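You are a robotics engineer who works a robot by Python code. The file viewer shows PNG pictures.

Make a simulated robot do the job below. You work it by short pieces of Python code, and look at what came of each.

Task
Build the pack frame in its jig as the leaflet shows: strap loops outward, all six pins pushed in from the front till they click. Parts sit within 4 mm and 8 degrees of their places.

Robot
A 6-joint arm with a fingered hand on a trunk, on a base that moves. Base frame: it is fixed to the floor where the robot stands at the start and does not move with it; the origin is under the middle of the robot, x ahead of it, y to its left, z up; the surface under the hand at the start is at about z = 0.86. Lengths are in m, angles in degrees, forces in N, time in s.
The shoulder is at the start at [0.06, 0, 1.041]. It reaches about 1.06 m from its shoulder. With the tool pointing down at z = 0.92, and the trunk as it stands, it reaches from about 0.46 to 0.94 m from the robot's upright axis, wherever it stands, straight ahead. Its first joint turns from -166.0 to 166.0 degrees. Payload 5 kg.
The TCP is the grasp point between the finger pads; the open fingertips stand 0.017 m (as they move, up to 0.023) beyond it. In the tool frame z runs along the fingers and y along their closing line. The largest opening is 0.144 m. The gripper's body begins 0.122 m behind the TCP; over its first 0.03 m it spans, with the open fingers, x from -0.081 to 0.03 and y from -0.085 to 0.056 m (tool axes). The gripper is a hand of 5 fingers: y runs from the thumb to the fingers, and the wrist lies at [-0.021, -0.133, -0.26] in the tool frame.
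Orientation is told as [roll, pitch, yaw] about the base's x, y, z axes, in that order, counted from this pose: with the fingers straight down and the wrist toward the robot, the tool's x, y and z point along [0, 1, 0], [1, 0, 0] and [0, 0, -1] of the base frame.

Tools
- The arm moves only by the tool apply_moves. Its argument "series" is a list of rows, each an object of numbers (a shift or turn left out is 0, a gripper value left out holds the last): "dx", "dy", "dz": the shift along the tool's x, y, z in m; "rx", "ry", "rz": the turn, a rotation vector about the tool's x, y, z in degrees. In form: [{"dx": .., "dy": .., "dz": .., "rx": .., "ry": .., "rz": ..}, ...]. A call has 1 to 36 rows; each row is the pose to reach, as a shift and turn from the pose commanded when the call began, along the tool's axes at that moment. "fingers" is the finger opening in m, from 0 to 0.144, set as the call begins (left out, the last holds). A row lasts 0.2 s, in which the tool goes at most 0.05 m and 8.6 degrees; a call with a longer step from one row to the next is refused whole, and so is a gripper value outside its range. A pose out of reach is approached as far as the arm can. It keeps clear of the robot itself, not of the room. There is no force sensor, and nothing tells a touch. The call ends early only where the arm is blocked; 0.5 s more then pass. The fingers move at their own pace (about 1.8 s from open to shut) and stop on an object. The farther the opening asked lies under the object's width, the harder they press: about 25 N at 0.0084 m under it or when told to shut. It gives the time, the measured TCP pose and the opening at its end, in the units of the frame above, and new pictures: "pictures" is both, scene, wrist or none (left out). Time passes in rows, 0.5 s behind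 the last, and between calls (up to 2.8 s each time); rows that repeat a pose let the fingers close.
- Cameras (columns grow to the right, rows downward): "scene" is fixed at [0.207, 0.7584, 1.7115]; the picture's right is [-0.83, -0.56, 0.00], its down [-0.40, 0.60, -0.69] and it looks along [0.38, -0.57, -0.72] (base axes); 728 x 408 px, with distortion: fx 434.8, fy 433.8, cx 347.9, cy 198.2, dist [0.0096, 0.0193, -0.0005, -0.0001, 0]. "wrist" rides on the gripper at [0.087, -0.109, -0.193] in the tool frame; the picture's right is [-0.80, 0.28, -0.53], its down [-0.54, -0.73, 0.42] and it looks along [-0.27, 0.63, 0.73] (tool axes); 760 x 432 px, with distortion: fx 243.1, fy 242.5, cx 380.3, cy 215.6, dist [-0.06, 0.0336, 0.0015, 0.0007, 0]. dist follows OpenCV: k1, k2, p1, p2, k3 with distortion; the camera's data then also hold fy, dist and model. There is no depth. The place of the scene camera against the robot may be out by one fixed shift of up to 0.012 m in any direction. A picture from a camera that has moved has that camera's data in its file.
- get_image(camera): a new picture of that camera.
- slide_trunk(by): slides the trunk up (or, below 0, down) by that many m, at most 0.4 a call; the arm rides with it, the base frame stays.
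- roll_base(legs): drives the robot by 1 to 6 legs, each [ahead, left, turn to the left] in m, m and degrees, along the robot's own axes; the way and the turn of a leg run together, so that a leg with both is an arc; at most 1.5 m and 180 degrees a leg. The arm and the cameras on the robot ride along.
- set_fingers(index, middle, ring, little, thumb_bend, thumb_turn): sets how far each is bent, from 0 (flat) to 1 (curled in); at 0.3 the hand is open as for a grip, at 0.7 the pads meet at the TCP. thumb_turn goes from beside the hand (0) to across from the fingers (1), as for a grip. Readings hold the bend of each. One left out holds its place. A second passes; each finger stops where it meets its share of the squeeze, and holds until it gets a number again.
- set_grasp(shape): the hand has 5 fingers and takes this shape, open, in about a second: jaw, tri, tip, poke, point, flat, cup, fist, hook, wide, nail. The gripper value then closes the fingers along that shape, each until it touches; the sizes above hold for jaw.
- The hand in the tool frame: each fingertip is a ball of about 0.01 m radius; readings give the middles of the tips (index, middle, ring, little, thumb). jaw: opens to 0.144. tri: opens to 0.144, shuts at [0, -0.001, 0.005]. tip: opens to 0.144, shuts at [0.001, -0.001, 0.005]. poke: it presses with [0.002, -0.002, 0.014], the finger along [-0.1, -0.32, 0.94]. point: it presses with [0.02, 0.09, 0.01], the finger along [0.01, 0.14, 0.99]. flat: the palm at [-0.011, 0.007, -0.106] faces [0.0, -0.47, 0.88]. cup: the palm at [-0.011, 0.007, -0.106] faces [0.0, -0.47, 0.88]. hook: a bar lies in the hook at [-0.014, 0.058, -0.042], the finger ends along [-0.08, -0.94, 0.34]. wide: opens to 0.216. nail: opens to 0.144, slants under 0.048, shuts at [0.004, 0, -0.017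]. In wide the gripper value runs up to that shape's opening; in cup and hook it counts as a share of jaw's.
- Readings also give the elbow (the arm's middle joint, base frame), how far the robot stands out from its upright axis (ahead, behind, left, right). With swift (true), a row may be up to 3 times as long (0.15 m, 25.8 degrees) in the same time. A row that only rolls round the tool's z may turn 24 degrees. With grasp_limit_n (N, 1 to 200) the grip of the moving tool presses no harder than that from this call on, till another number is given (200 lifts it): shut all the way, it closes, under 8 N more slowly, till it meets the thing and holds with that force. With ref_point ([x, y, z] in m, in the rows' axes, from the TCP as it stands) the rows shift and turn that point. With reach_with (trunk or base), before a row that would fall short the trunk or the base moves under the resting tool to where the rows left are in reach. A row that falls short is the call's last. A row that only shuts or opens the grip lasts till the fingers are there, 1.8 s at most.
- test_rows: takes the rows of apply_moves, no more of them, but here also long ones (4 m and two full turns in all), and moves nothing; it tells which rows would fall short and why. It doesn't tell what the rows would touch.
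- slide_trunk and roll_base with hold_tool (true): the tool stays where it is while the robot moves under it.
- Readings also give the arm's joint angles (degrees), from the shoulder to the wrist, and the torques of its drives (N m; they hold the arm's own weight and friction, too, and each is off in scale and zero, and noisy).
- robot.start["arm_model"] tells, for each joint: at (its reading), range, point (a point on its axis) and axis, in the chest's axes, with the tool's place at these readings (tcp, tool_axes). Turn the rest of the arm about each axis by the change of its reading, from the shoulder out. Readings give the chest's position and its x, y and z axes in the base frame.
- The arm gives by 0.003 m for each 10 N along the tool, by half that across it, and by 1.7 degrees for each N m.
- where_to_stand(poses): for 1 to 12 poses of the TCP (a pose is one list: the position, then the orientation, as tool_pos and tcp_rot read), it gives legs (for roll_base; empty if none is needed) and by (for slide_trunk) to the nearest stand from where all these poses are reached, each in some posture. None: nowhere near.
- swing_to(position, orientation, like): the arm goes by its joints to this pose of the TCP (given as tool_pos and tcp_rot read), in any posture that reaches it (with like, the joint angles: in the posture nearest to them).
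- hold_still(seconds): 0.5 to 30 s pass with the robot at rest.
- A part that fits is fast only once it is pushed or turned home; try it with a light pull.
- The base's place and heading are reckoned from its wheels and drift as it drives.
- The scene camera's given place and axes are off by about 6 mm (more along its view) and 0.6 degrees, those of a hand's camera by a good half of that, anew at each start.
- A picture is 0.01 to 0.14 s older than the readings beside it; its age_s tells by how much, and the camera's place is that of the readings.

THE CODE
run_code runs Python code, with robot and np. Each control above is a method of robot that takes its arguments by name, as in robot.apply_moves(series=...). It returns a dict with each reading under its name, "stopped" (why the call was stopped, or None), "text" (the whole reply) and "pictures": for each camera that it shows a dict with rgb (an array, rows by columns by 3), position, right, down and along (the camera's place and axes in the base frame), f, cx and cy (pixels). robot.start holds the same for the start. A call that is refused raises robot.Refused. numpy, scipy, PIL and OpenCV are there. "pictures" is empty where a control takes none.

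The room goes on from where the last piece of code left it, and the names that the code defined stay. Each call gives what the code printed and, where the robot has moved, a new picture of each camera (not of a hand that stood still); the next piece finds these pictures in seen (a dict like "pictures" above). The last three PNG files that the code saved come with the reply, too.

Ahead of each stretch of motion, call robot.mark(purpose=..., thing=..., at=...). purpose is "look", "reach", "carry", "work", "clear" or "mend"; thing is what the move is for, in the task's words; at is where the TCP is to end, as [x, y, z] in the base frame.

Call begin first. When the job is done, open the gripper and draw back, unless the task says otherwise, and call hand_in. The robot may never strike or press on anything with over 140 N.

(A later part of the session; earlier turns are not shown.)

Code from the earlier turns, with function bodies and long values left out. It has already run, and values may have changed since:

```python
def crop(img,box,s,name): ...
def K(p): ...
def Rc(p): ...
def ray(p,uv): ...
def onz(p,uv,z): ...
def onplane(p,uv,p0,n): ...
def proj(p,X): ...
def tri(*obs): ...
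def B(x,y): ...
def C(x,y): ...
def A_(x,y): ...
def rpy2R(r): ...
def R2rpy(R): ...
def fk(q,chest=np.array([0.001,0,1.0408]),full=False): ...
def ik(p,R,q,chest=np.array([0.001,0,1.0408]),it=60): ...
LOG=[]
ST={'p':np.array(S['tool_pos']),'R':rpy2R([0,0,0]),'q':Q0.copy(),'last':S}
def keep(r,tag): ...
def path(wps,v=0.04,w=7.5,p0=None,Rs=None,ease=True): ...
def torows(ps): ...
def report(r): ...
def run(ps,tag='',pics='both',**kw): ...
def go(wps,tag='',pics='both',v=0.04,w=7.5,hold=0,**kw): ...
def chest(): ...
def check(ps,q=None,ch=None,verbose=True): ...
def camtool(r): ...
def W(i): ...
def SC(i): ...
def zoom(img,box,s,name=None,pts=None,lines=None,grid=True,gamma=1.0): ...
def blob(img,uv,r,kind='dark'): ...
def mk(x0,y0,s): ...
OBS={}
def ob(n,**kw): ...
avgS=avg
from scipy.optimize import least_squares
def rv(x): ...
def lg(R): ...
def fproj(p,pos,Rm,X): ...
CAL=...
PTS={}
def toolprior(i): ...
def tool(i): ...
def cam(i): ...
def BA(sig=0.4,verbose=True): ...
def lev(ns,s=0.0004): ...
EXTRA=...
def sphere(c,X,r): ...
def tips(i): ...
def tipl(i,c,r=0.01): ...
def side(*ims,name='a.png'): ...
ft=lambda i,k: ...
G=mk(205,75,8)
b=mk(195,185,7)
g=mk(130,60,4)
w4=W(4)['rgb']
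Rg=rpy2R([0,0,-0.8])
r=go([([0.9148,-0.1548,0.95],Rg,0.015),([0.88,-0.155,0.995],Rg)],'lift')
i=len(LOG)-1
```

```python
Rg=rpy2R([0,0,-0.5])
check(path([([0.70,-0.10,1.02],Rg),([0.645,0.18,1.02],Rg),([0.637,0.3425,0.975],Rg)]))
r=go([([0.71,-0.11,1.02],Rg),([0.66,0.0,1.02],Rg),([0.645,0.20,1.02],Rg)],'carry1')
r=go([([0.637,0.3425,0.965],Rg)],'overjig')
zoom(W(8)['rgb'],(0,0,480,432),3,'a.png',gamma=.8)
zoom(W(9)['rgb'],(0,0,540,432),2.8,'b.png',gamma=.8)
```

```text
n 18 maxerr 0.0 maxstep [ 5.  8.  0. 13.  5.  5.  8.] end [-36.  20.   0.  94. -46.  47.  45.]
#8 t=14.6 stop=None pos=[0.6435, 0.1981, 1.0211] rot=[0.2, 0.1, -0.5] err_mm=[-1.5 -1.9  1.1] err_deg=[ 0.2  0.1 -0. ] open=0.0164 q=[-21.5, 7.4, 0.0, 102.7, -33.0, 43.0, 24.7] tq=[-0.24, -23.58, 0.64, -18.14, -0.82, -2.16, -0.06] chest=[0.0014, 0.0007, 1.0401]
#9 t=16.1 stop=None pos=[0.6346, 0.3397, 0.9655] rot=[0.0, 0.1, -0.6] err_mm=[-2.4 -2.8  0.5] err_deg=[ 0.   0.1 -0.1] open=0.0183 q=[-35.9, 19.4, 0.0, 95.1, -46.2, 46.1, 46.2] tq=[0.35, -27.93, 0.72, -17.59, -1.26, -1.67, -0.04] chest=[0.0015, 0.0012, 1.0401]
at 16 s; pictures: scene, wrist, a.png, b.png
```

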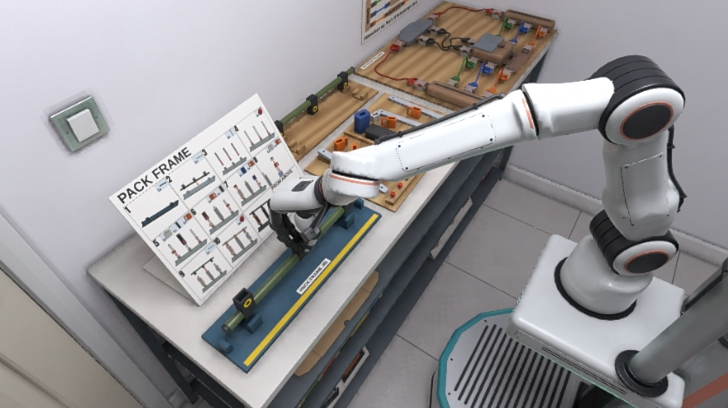

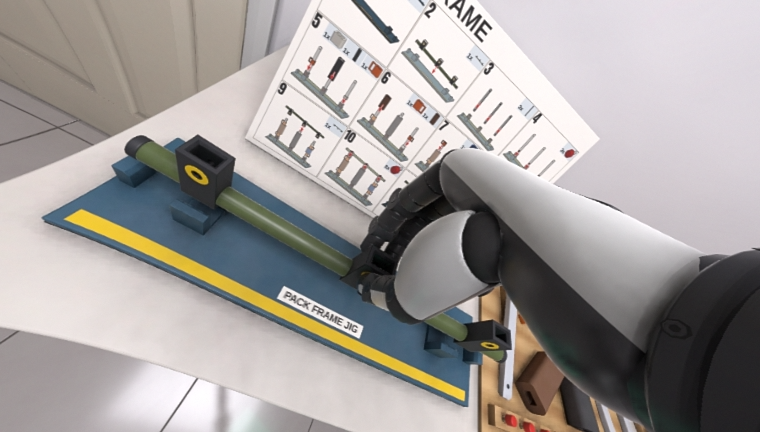

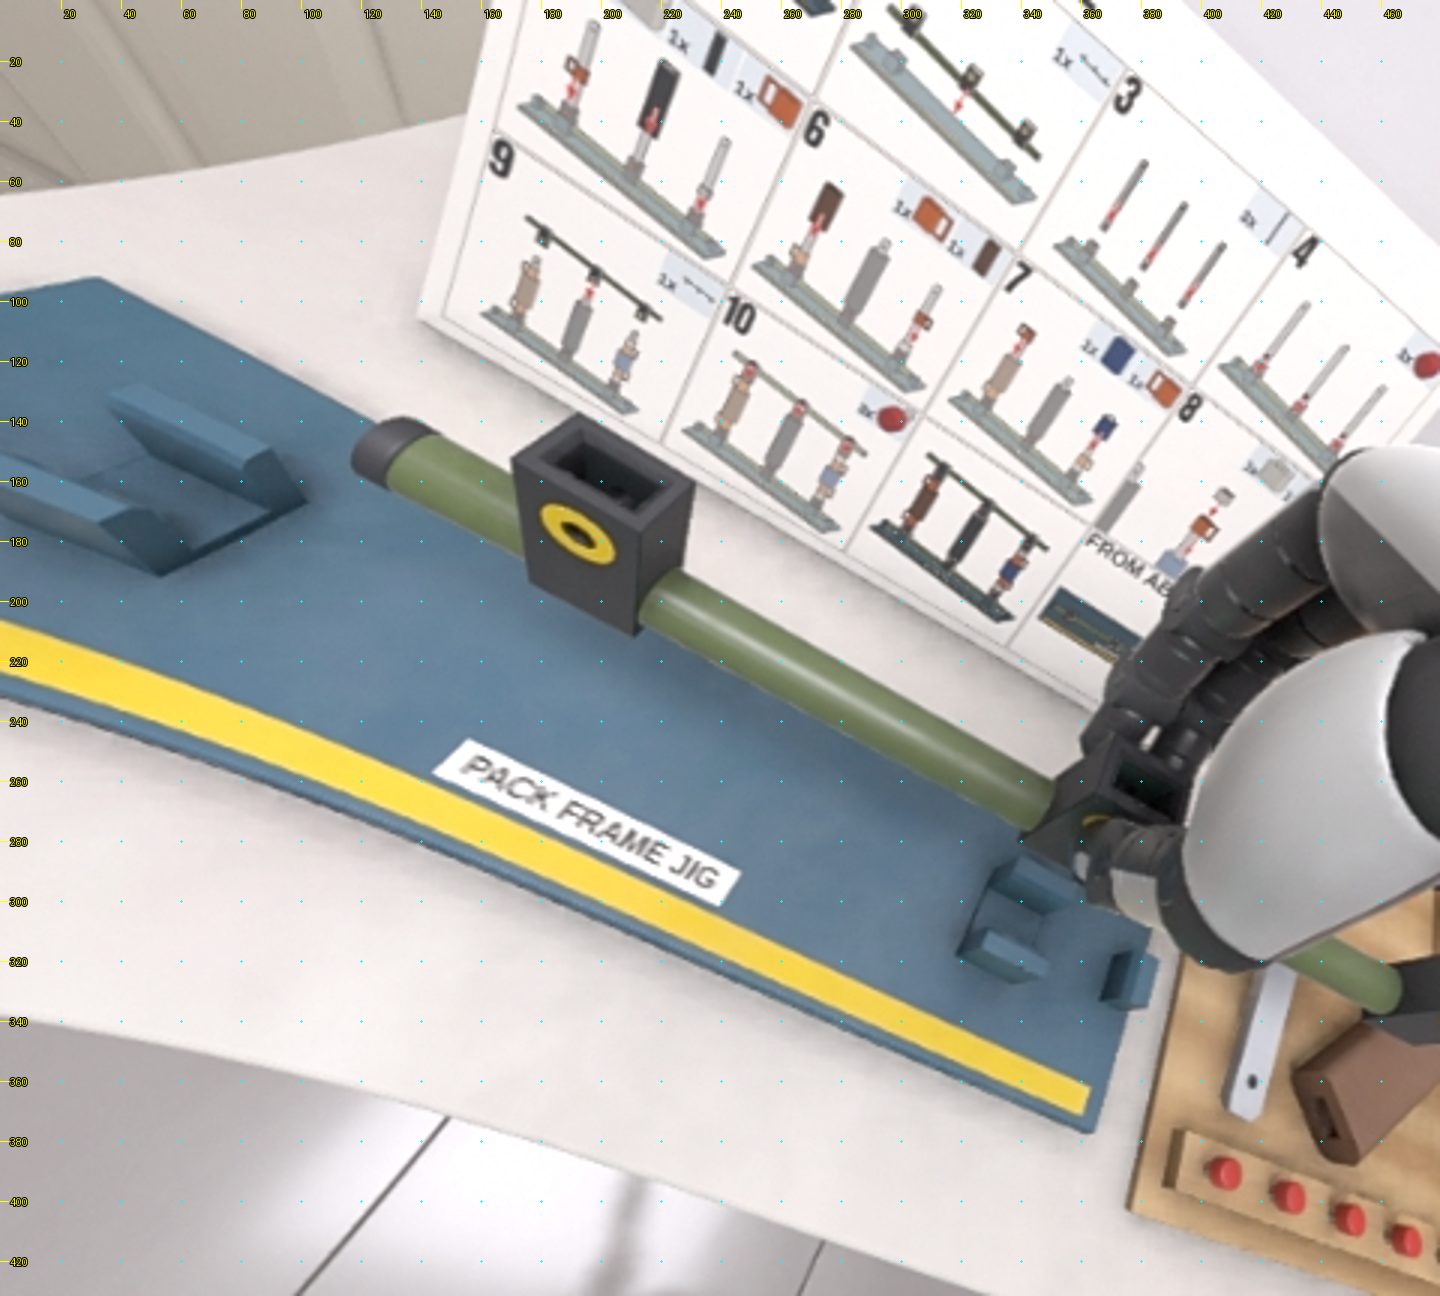

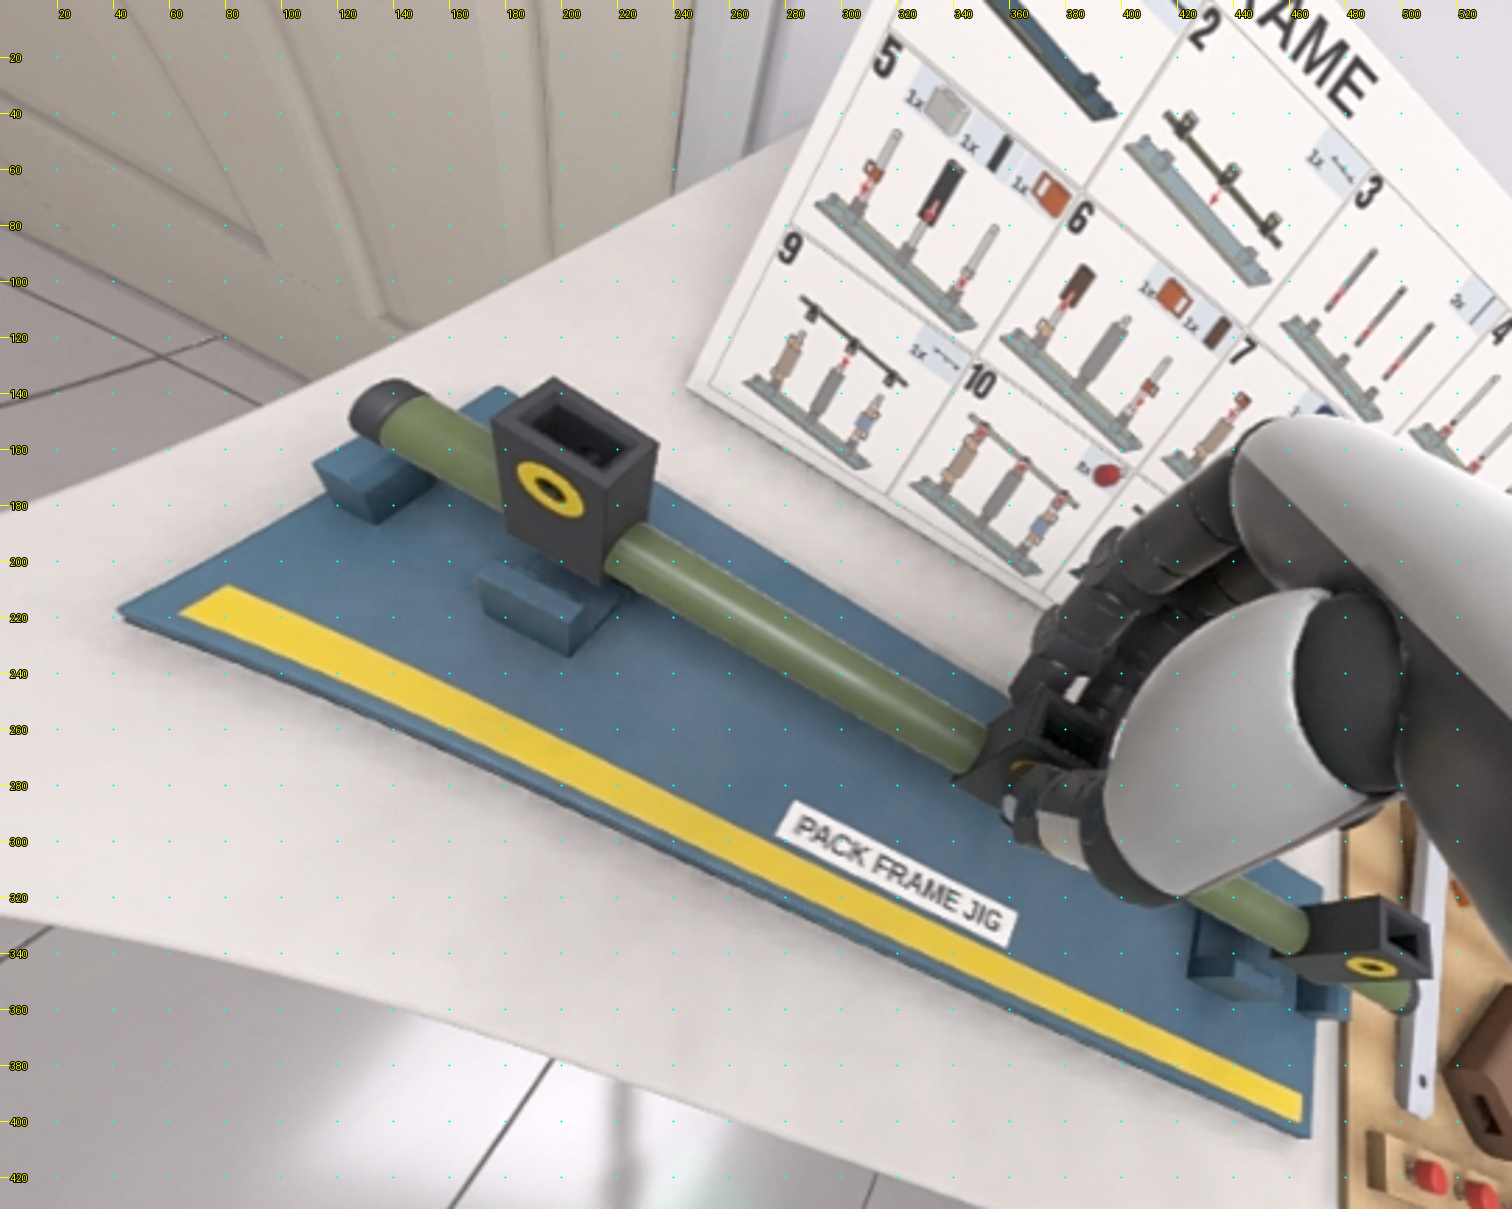

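```python
import inspect
g8=mk(0,0,3);g9=mk(0,0,2.8);w8=W(8)['rgb'];w9=W(9)['rgb']
ob('labLB',w8=g8(468,739),w9=g9(793,800),S=b(707,741));ob('labLF',w8=g8(432,772),w9=g9(775,832),S=b(744,770))
ob('labRB',w8=g8(742,872),w9=g9(1018,912));ob('labRF',w8=g8(720,906),w9=g9(1008,947))
ob('yRB',w8=g8(1090,1088),w9=g9(1302,1097));ob('yRF',w8=g8(1084,1116),w9=g9(1301,1123))
ob('yLB',w9=g9(228,585),S=b(337,1245));ob('yLF',w9=g9(179,613),S=b(369,1271))
ob('lFRb',w8=g8(161,576),w9=g9(570,657),S=b(477,963));ob('jBL',w8=g8(98,277),w9=g9(498,385),S=b(44,1058))
ob('cFLb',w8=g8(958,953),w9=g9(1187,977))
ob('sA1',w8=blob(w8,g8(1252,1082),3),w9=blob(w9,g9(1423,1081),3));ob('trayFL',w8=g8(1130,1208))
ob('stLFRb',w9=g9(376,525),S=b(267,1143))
EXTRA.append(lev(['yRB','yLB','yLF','labLB','labLF','lFRb','jBL','stLFRb'],0.0006))
for l in LOG[5:]: l['contact']=True
BA(verbose=False)
for n in ['cFRb','cBRb','cFLb','lFRb','stFRb','stLFRb','yRB','yRF','yLB','yLF','labLB','labRB']: print(n,PTS[n])
print('lBRb',onz(cam(8),g8(306,502),PTS['lFRb'][2]))
side(zoom(w9,(160,125,250,245),8,gamma=.6),zoom(w9,(415,305,520,375),7,gamma=.6))
zoom(SC(9)['rgb'],(210,275,290,365),12,'b.png',gamma=.6)
```

```text
cost 54.3 scene [ 9.1584 -2.8606  7.9886] [0.4596 0.0901 0.6845] mount [-1.7059 -1.6533  0.4206] +- [0.8078 0.9569 1.1203] [-0.023   0.0903  0.342 ] off [-0.0618  0.1117  0.0668]
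tobs W [ 0.3 -0.1]
tobs W [-0.5 -0.2]
tobs W [1.2 0.7]
tobs W [-0.3  0.2]
tobs W [-0.3  0.2]
tobs W [-0.1  0.3]
tobs 0 [-0.2  0.1]
tobs 0 [0.3 0. ]
tobs 1 [-0.2 -0.2]
tobs 1 [-0.3 -0.7]
tobs 1 [0.1 0.3]
S n 39 rms 0.25 [] 
0 n 35 rms 0.22 [] (array([ 0.3, -0.1, -0. ]), array([-0.04,  0.03, -0.08]))
1 n 33 rms 0.18 [] (array([ 0.1, -0.5,  0.6]), array([-0.11,  0.08, -0.09]))
2 n 26 rms 0.18 [] (array([-1. , -0.1, -0.1]), array([0.01, 0.52, 0.06]))
4 n 21 rms 0.11 [] (array([ 0.3,  1.2, -0.2]), array([0.02, 0.05, 0.16]))
8 n 11 rms 0.24 [] (array([-0.6, -1.5,  1.1]), array([ 0.15,  0.1 , -0.1 ]))
9 n 13 rms 0.18 [] (array([-1.5, -2. ,  0.5]), array([-0.04,  0.12, -0.15]))
cFRb [0.6136 0.1574 0.8657]
cBRb [0.6569 0.1566 0.866 ]
cFLb [0.6144 0.188  0.8661]
lFRb [0.6167 0.4979 0.8664]
stFRb [0.623  0.0992 0.8661]
stLFRb [0.6275 0.5747 0.8663]
yRB [0.5863 0.1025 0.866 ]
yRF [0.5742 0.1028 0.8664]
yLB [0.5908 0.5839 0.866 ]
yLF [0.5788 0.5841 0.8658]
labLB [0.6076 0.3986 0.8661]
labRB [0.607  0.2876 0.8661]
lBRb [0.66   0.4978 0.8664]
at 16 s; pictures: a.png, b.png
```

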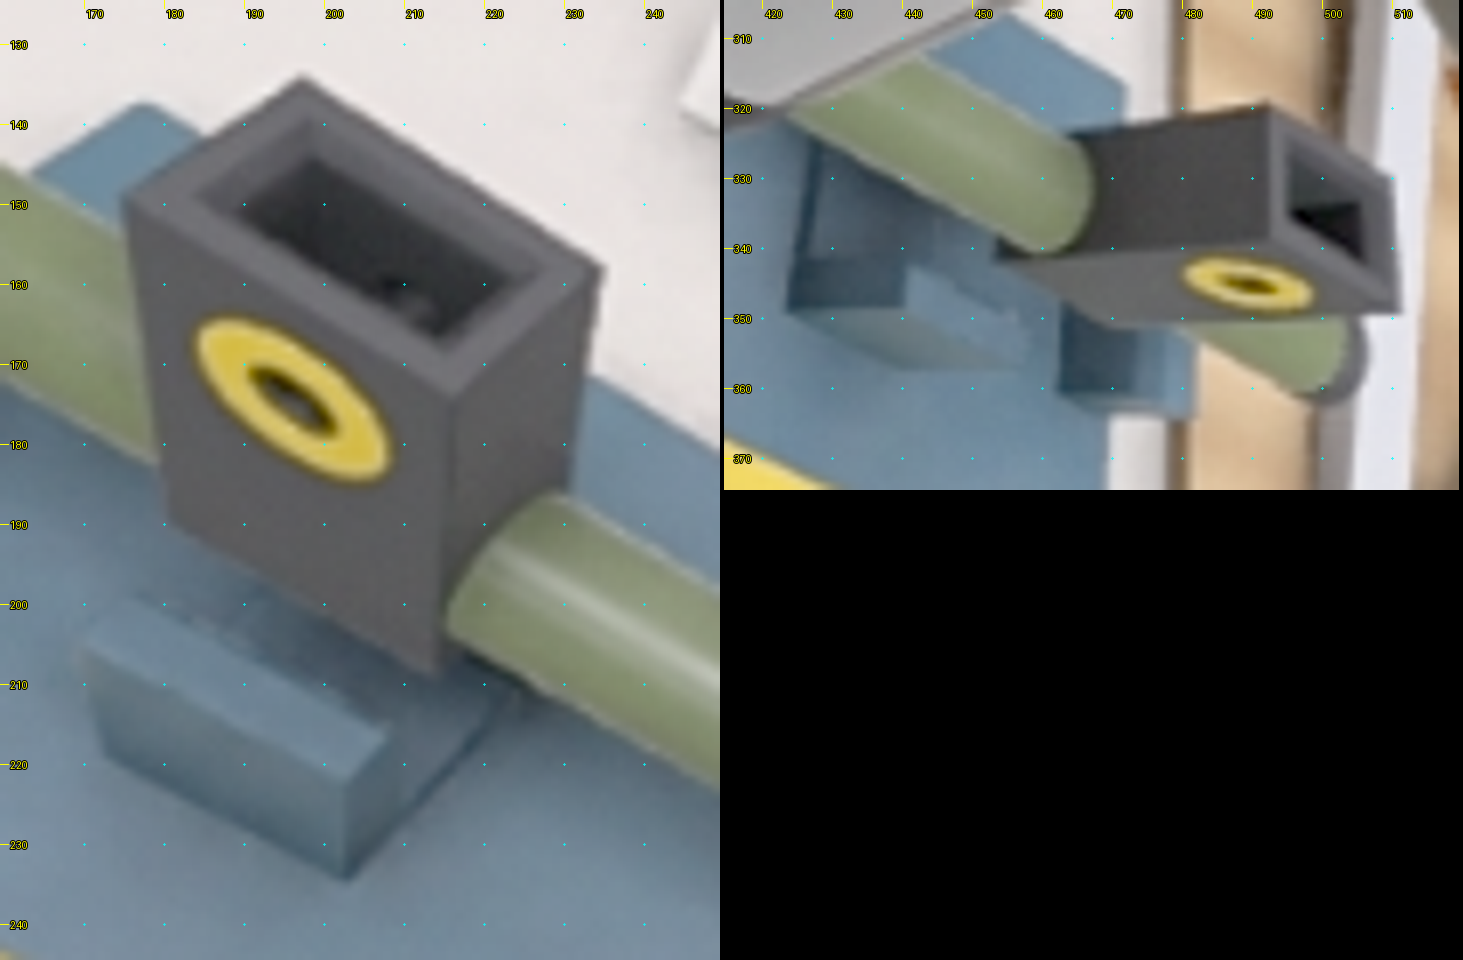

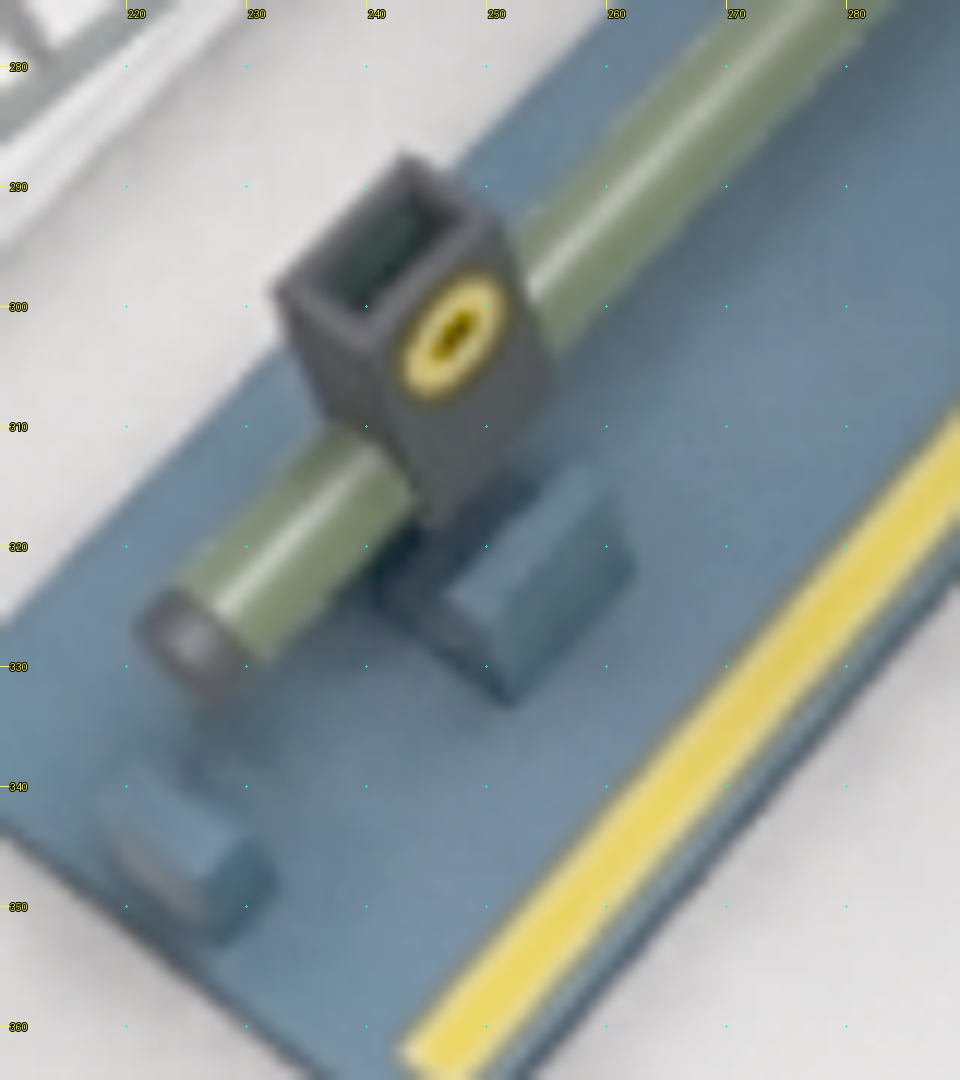

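```python
def fit(model,x0,obs,sx=None,sig=0.4,show=True):
    """model(x)->dict of points; obs: (view,name,uv); sx: prior sigmas"""
    x0=np.array(x0,float);cs={o[0]:cam(o[0]) for o in obs}
    def res(x):
        P=model(x);e=[(proj(cs[v],P[n])-np.array(uv))/sig for v,n,uv in obs]
        if sx is not None: e.append((x-x0)/np.array(sx))
        return np.concatenate(e)
    s=least_squares(res,x0,x_scale=1e-3,loss='soft_l1',f_scale=2);sd=np.sqrt(np.diag(np.linalg.pinv(s.jac.T@s.jac)))
    if show:
        e=res(s.x)[:2*len(obs)].reshape(-1,2)*sig;print('rms',np.sqrt((e**2).mean()).round(2),[(o[0],o[1],k.round(1).tolist()) for o,k in zip(obs,e) if np.hypot(*k)>.9]);print(' x',s.x);print(' sd',sd)
    return s.x
def railpts(a,b_,h,d):
    P={}
    for k,y in(('1',.17),('2',0),('3',-.17)):
        P['r'+k]=[-a,y,0]
        for zn,z in(('t',h),('b',-d)):
            for xn,x in(('F',-a),('B',a)):
                for yn,yy in(('L',b_),('R',-b_)): P[k+zn+xn+yn]=[x,y+yy,z]
    return P
def posed(P,x): 
    R=rv(np.radians(x[3:6]));return {k:x[:3]+R@np.array(v) for k,v in P.items()}
u1=mk(160,125,8);u2=lambda x,y:mk(415,305,7)(x-724,y);u3=mk(210,275,12)
obs=[(9,'r1',u1(292,401)),(9,'1tFL',u1(120,199)),(9,'1tBL',u1(302,74)),(9,'1tBR',u1(607,267)),(9,'1tFR',u1(449,397)),(9,'1bFR',u1(440,680)),(9,'1bFL',u1(165,522)),
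(9,'r3',u2(1249,285)),(9,'3tBL',u2(1270,100)),(9,'3tBR',u2(1395,177)),(9,'3tFR',u2(1403,314)),(9,'3bFL',u2(993,260)),(9,'3tFL',u2(1270,240)),(9,'2bFL',g9(952,780)),
('S','r1',u3(454,337)),('S','1tBR',u3(407,148)),('S','1tBL',u3(268,291))]
x=fit(lambda x:posed(railpts(*x[6:]),x),[0.636,0.341,0.958,0,0,0,0.011,0.0155,0.0175,0.04],obs,[1,1,1,10,10,10,.002,.002,.003,.003])
cR=(PTS['cFRb']+PTS['cBRb'])/2+[0,0.0153,0];cL=(PTS['lFRb']+onz(cam(8),g8(306,502),PTS['lFRb'][2]))/2+[0,0.0153,0]
print(cR,cL,(cR+cL)/2,np.degrees(np.arctan2(-(cL-cR)[0],(cL-cR)[1])),tool(9)[0],ST['p'])
```

```text
rms 0.34 [(9, '2bFL', [-0.9, 1.0])]
 x [ 0.636   0.34    0.9577 -0.6402  0.6832 -0.9642  0.0111  0.016   0.0166  0.0408]
 sd [0.0002 0.0002 0.0004 0.1229 0.3221 0.0754 0.0001 0.0001 0.0004 0.0006]
[0.6353 0.1723 0.8658] [0.6383 0.5131 0.8664] [0.6368 0.3427 0.8661] -0.5206707576266465 [0.6355 0.3405 0.9655] [0.637  0.3425 0.965 ]
at 16 s; pictures: none, as the robot has not moved
```

```python
Rg=rv(np.radians([0.5,-0.4,0.44]))@ST['R'];p=ST['p']+[0.0008,0.0026,0]
r=go([(p+[0,0,-0.012],Rg,0.012),(p+[0,0,-0.047],Rg,0.008)],'railin');LOG[-1]['contact']=True
i=len(LOG)-1
side(zoom(W(i)['rgb'],(100,115,260,245),5,gamma=.6),zoom(W(i)['rgb'],(415,295,530,385),6,gamma=.6))
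zoom(SC(i)['rgb'],(210,275,290,365),8,'b.png',gamma=.6)
```

```text
#10 t=17.6 stop=None pos=[0.636, 0.3429, 0.9266] rot=[0.5, -0.5, -0.3] err_mm=[-1.8 -2.2  8.6] err_deg=[-0.   -0.1  -0.24] open=0.018 q=[-36.0, 21.9, 0.0, 97.8, -49.1, 40.1, 53.6] tq=[-1.5, -19.33, 0.5, -12.98, -0.83, -2.06, -0.02] chest=[0.0003, -0.0003, 1.0404]
at 18 s; pictures: scene, wrist, a.png, b.png
```

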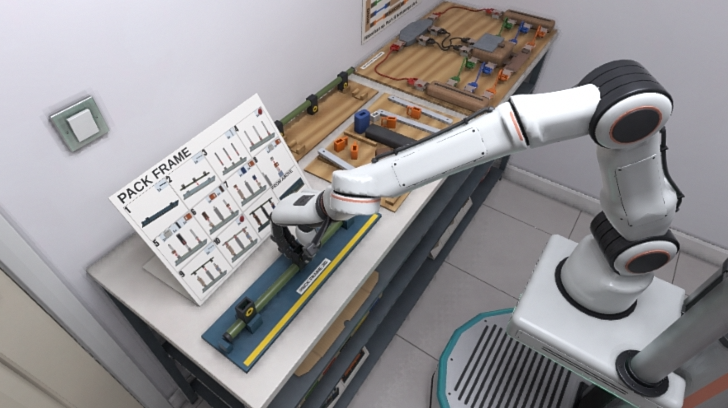

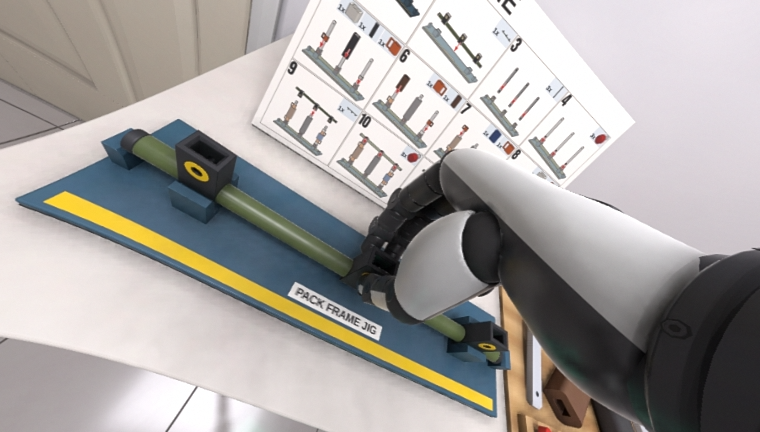

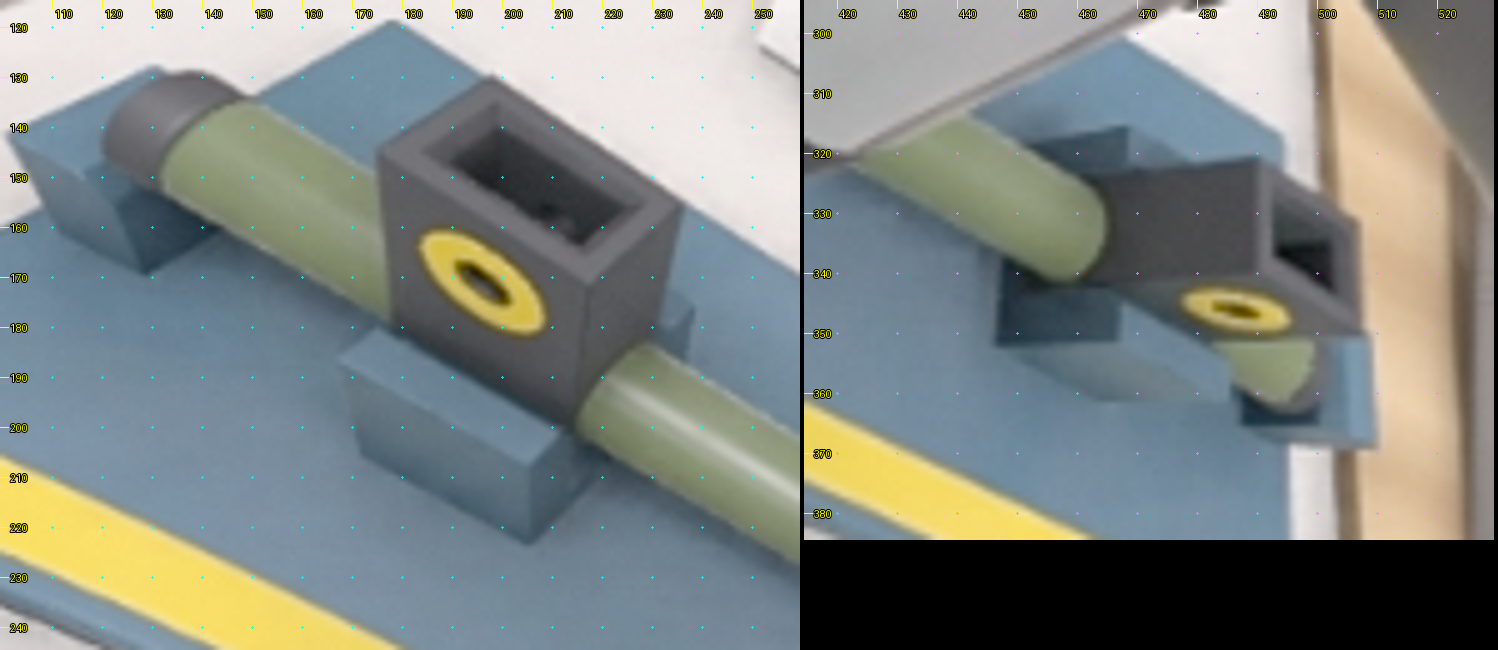

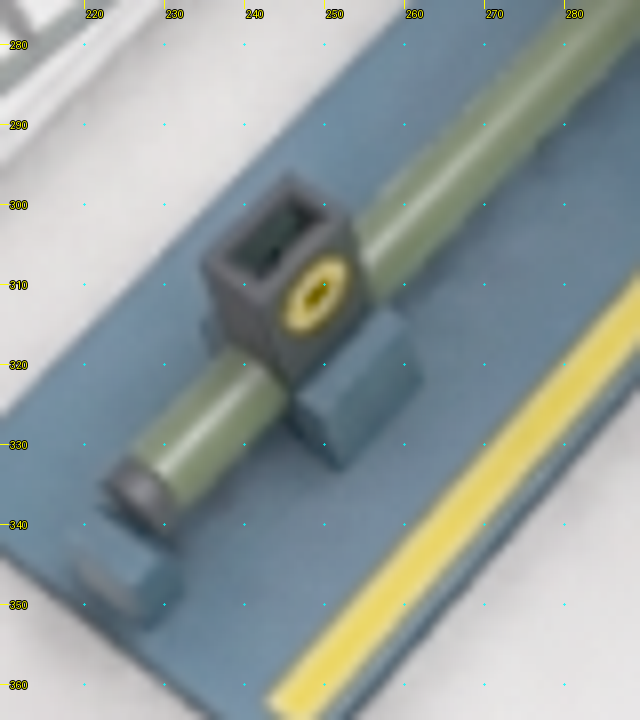

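```python
u1=mk(100,115,5);u2=lambda x,y:mk(415,295,6)(x-804,y);u3=mk(210,275,8);w10=W(10)['rgb']
ob('lFRb',w10=u1(529,546));ob('stLFRb',w10=u1(146,277));ob('jBL',w10=u1(392,18));ob('cFLb',w10=u2(995,347));ob('jBRt',w10=u2(1283,132))
ob('yLB',w10=(63.5,191.5));ob('yLF',w10=(42.5,202.5));ob('sA1',w10=blob(w10,(534.5,402),3))
BA(verbose=False)
obs=[(10,'r1',u1(483,283)),(10,'1tFL',u1(375,148)),(10,'1tBL',u1(492,73)),(10,'1tBR',u1(686,203)),(10,'1tFR',u1(587,283)),
(10,'r3',u2(1236,310)),(10,'3tBL',u2(1257,153)),(10,'3tBR',u2(1360,221)),(10,'3tFR',u2(1365,336)),(10,'3tFL',u2(1257,273)),
('S','r1',u3(317,294)),('S','1tBR',u3(289,170)),('S','1tBL',u3(198,262))]
RP=railpts(0.0111,0.016,0.0166,0.0408)
x=fit(lambda x:posed(RP,x),[0.636,0.341,0.918,0,0,0],obs,[1,1,1,10,10,10]);P=posed(RP,x);print(P['r1'],P['r3'],P['1bFL'],P['3bFR'])
for n in ['cFRb','cBRb','cFLb','lFRb','stFRb','stLFRb']: print(n,PTS[n])
side(zoom(w10,(100,115,165,180),12,gamma=.6),zoom(w10,(470,335,525,380),12,gamma=.6))
```

```text
cost 126.6 scene [ 8.3547 -3.0654  6.8738] [0.4089 0.0896 0.7379] mount [-1.6909 -1.5827  0.3148] +- [0.7906 0.9517 1.112 ] [0.0288 0.029  0.2702] off [-0.0786  0.1048  0.0734]
tobs W [ 0.3 -0.1]
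tobs W [-0.6 -0.1]
tobs W [1.  0.7]
tobs W [-0.3  0.2]
tobs W [-0.3  0.2]
tobs W [-0.1  0.4]
tobs 0 [-0.2 -0. ]
tobs 0 [0.3 0. ]
tobs 1 [-0.2 -0.3]
tobs 1 [-0.4 -0.7]
tobs 1 [0.1 0.3]
S n 39 rms 0.25 [] 
0 n 35 rms 0.22 [] (array([ 0.3, -0.1,  0. ]), array([-0.03,  0.01, -0.11]))
1 n 33 rms 0.19 [] (array([ 0.1, -0.6,  0.7]), array([-0.09,  0.07, -0.11]))
2 n 26 rms 0.18 [] (array([-1. , -0.2, -0.1]), array([0.02, 0.51, 0.06]))
4 n 21 rms 0.12 [] (array([ 0.2,  1.3, -0.3]), array([0.02, 0.05, 0.16]))
8 n 11 rms 0.26 [] (array([-0.9, -1.6,  0.8]), array([ 0.18,  0.11, -0.12]))
9 n 13 rms 0.23 [] (array([-2. , -2.3, -0. ]), array([-0.  ,  0.12, -0.16]))
10 n 8 rms 2.45 [('sA1', [6.0, -7.6])] (array([-0.4, -0.8,  8.9]), array([-0.08, -0.08, -0.25]))
rms 0.29 []
 x [ 0.6368  0.3429  0.9202  1.7645  1.1393 -0.4689]
 sd [0.0002 0.0002 0.0003 0.1345 0.7171 0.0895]
[0.6272 0.5129 0.9257] [0.6243 0.1731 0.9152] [0.6265 0.5301 0.8854] [0.6234 0.1583 0.874 ]
cFRb [0.6132 0.1572 0.8655]
cBRb [0.6565 0.1564 0.8658]
cFLb [0.6138 0.1876 0.8661]
lFRb [0.6159 0.4975 0.8662]
stFRb [0.6226 0.099  0.8659]
stLFRb [0.6267 0.574  0.866 ]
at 18 s; pictures: a.png
```

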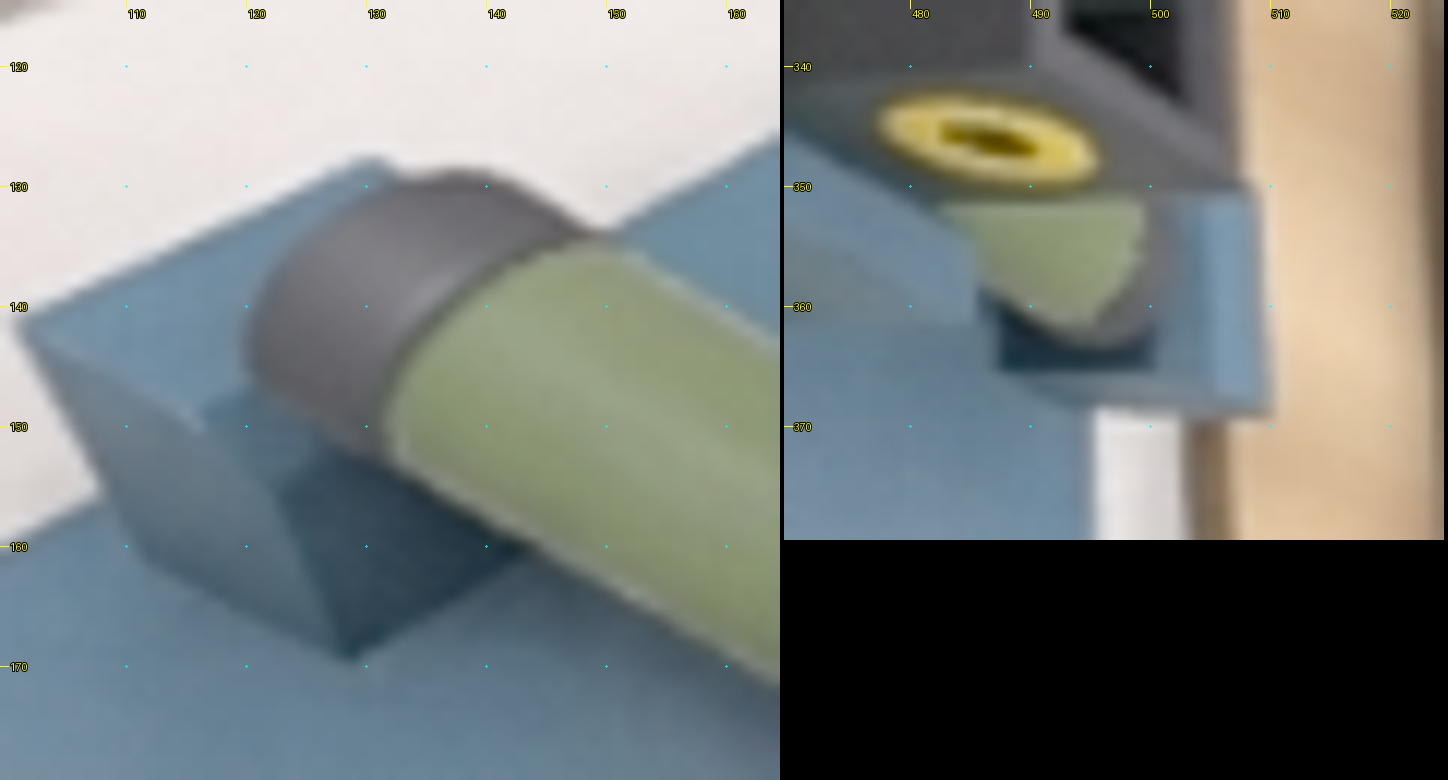

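```python
OBS['sA1'].pop(10)
robot.mark(purpose='work',thing='lower rail',at=[0.636,0.342,0.918])
Rg=rv(np.radians([-1.5,0,0.]))@ST['R'];p=ST['p']+[0.0,-0.0015,0]
r=go([(p,Rg,0.0008)],'railin2');LOG[-1]['contact']=True
i=len(LOG)-1
side(zoom(W(i)['rgb'],(100,115,260,245),5,gamma=.6),zoom(W(i)['rgb'],(415,295,530,385),6,gamma=.6))
```

```text
#11 t=18.3 stop=None pos=[0.636, 0.3428, 0.9265] rot=[-0.8, -0.7, 0.0] err_mm=[-1.8 -0.8  8.5] err_deg=[ 0.2  -0.3   0.05] open=0.0182 q=[-36.4, 22.3, 0.0, 97.2, -50.3, 41.4, 53.2] tq=[0.28, -19.1, 0.53, -12.62, -1.02, -1.5, -0.1] chest=[0.0003, 0.0, 1.0401]
at 18 s; pictures: scene, wrist, a.png
```

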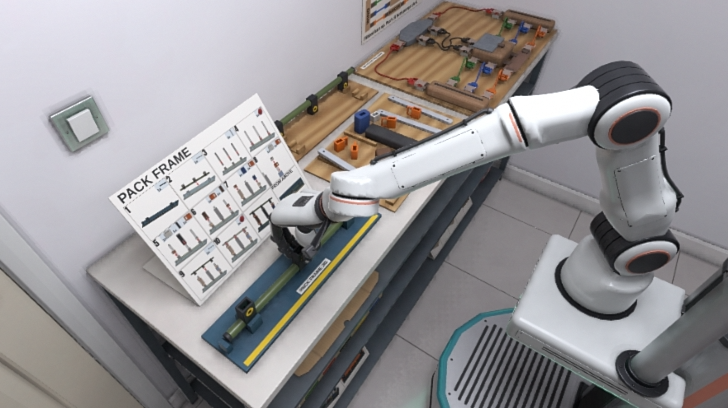

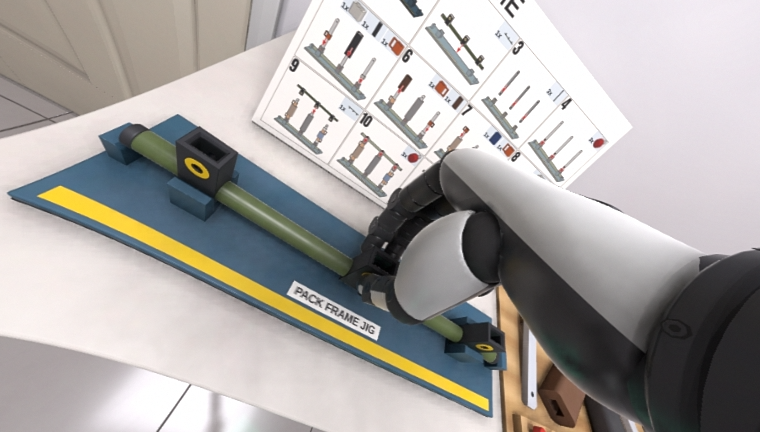

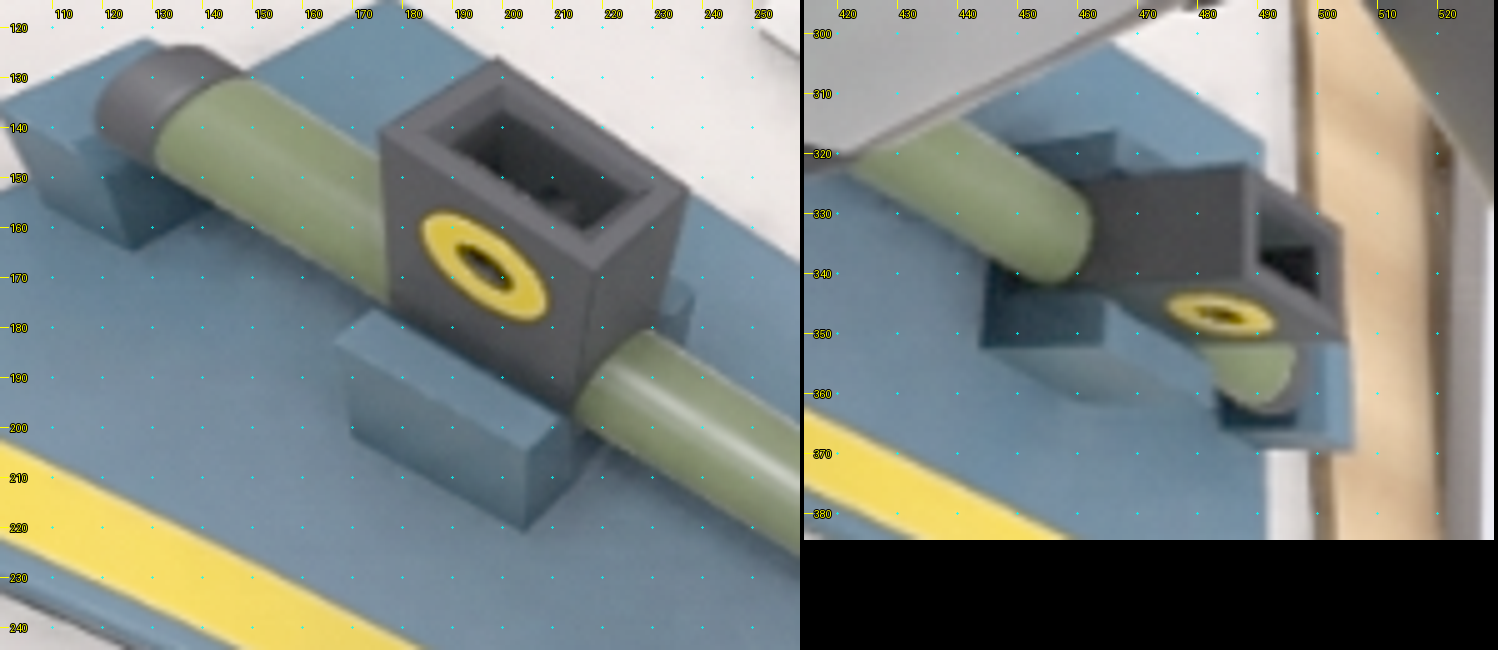

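```python
p=ST['p'].copy();Rg=ST['R']
ps=[(p+[0,-0.001,0.005],Rg),(p+[0,-0.003,0.006],Rg),(p+[0,-0.003,0.004],Rg),(p+[0,-0.002,0.0],Rg)]
r=run(ps,'railin3');LOG[-1]['contact']=True
i=len(LOG)-1
side(zoom(W(i)['rgb'],(100,115,260,245),5,gamma=.6),zoom(W(i)['rgb'],(415,295,530,385),6,gamma=.6))
```

```text
#12 t=19.3 stop=None pos=[0.6359, 0.3435, 0.9209] rot=[-0.8, -0.4, 0.0] err_mm=[-1.9  1.9  2.9] err_deg=[ 0.2  -0.    0.05] open=0.0183 q=[-36.3, 22.5, 0.0, 97.6, -50.5, 41.0, 53.8] tq=[1.04, -26.3, 0.76, -15.73, -1.74, -1.27, -0.19] chest=[-0.0002, 0.002, 1.0409]
at 19 s; pictures: scene, wrist, a.png
```

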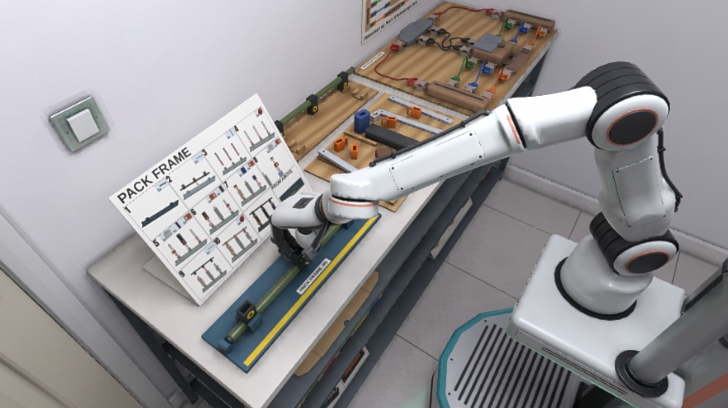

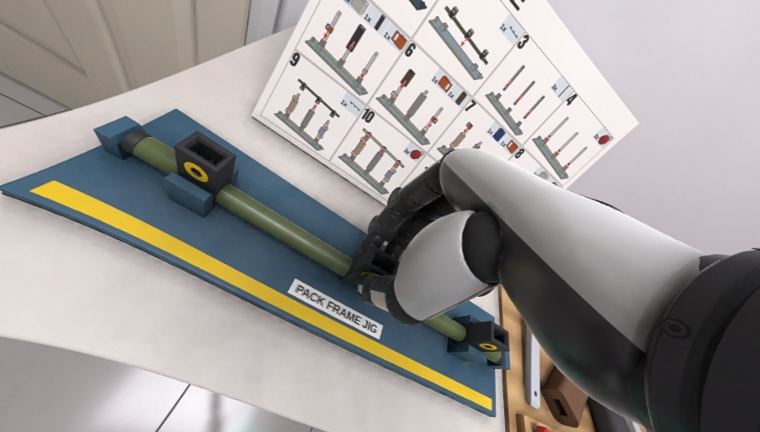

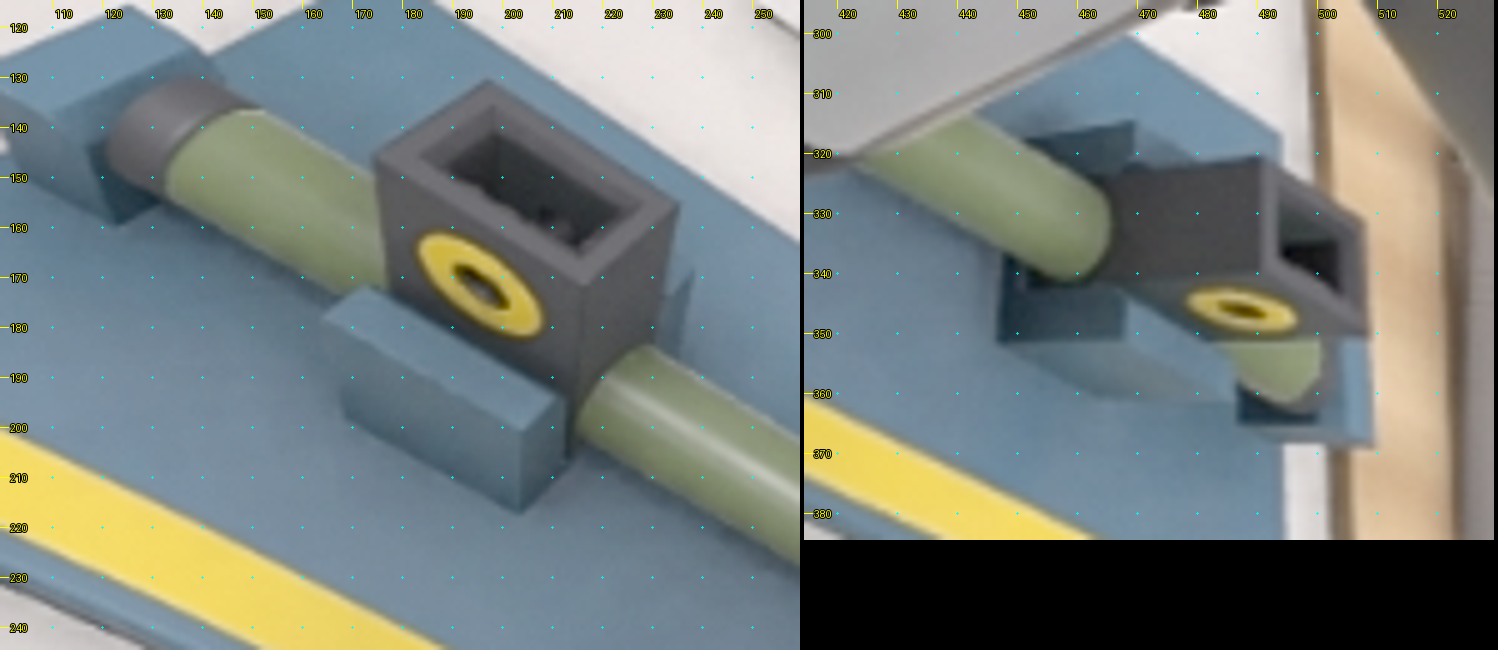

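```python
w12=W(12)['rgb']
ob('lFRb',w12=u1(521,515));ob('stLFRb',w12=u1(117,228));ob('cFLb',w12=u2(998,343));ob('jBRt',w12=u2(1283,132));ob('jBL',w12=(175.5,108))
ob('yLB',w12=(54,180));ob('yLF',w12=(30.5,190.5))
ob('J1',w12=u1(480,285));
BA(verbose=False)
obs=[(12,'r1',u1(480,285)),(12,'1tFL',u1(372,154)),(12,'1tBL',u1(488,78)),(12,'1tBR',u1(681,206)),(12,'1tFR',u1(583,286)),
(12,'r3',u2(1241,309)),(12,'3tBL',u2(1263,153)),(12,'3tBR',u2(1366,219)),(12,'3tFR',u2(1371,336)),(12,'3tFL',u2(1263,272)),('S','r1',blob(SC(12)['rgb'],(249.5,313),5,'yellow'))]
XR=fit(lambda x:posed(RP,x),[0.636,0.341,0.918,0,0,0],obs,[1,1,1,10,1,10]);P=posed(RP,XR);print(P['r1'],P['r3'],P['1bFL'],P['3bFR'])
side(zoom(W(1)['rgb'],(155,225,205,275),10,gamma=1.3),zoom(W(7)['rgb'],(135,240,200,300),10,gamma=1.3))
side(zoom(W(1)['rgb'],(345,325,420,390),9,gamma=1),zoom(W(7)['rgb'],(350,355,460,432),7,gamma=1),name='b.png')
zoom(avgS,(305,85,465,205),9,'c.png',gamma=.9)
```

```text
cost 65.1 scene [ 8.4428 -3.3731  7.7026] [0.4513 0.0908 0.7337] mount [-1.8038 -1.5971  0.3233] +- [0.7844 0.9492 1.1078] [0.0069 0.0927 0.3086] off [-0.0791  0.1191  0.0822]
tobs W [ 0.3 -0.1]
tobs W [-0.5 -0.2]
tobs W [1.1 0.7]
tobs W [-0.3  0.2]
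tobs W [-0.3  0.2]
tobs W [-0.1  0.4]
tobs 0 [-0.2  0. ]
tobs 0 [0.3 0. ]
tobs 1 [-0.2 -0.3]
tobs 1 [-0.3 -0.7]
tobs 1 [0.1 0.3]
S n 39 rms 0.25 [] 
0 n 35 rms 0.21 [] (array([ 0.3, -0.1,  0. ]), array([-0.06,  0.01, -0.07]))
1 n 33 rms 0.18 [] (array([ 0.1, -0.6,  0.7]), array([-0.11,  0.07, -0.08]))
2 n 26 rms 0.18 [] (array([-1. , -0.1, -0.1]), array([0.01, 0.52, 0.07]))
4 n 21 rms 0.12 [] (array([ 0.2,  1.3, -0.2]), array([0.02, 0.05, 0.16]))
8 n 11 rms 0.28 [] (array([-0.9, -1.6,  1. ]), array([ 0.16,  0.11, -0.08]))
9 n 13 rms 0.21 [] (array([-1.9, -2.1,  0.4]), array([-0.06,  0.12, -0.15]))
10 n 7 rms 0.3 [] (array([-0.8, -0.8,  8.7]), array([-0.01, -0.12, -0.36]))
12 n 7 rms 0.25 [] (array([-1.2,  1.7,  2.6]), array([ 0.22, -0.03, -0.11]))
rms 0.22 []
 x [ 0.6364  0.3425  0.9138 -0.0674  0.3969 -0.522 ]
 sd [0.0002 0.0003 0.0003 0.1693 0.5878 0.1061]
[0.6269 0.5126 0.9137] [0.6238 0.1726 0.9141] [0.6267 0.5286 0.8728] [0.6233 0.1566 0.8733]
at 19 s; pictures: a.png, b.png, c.png
```

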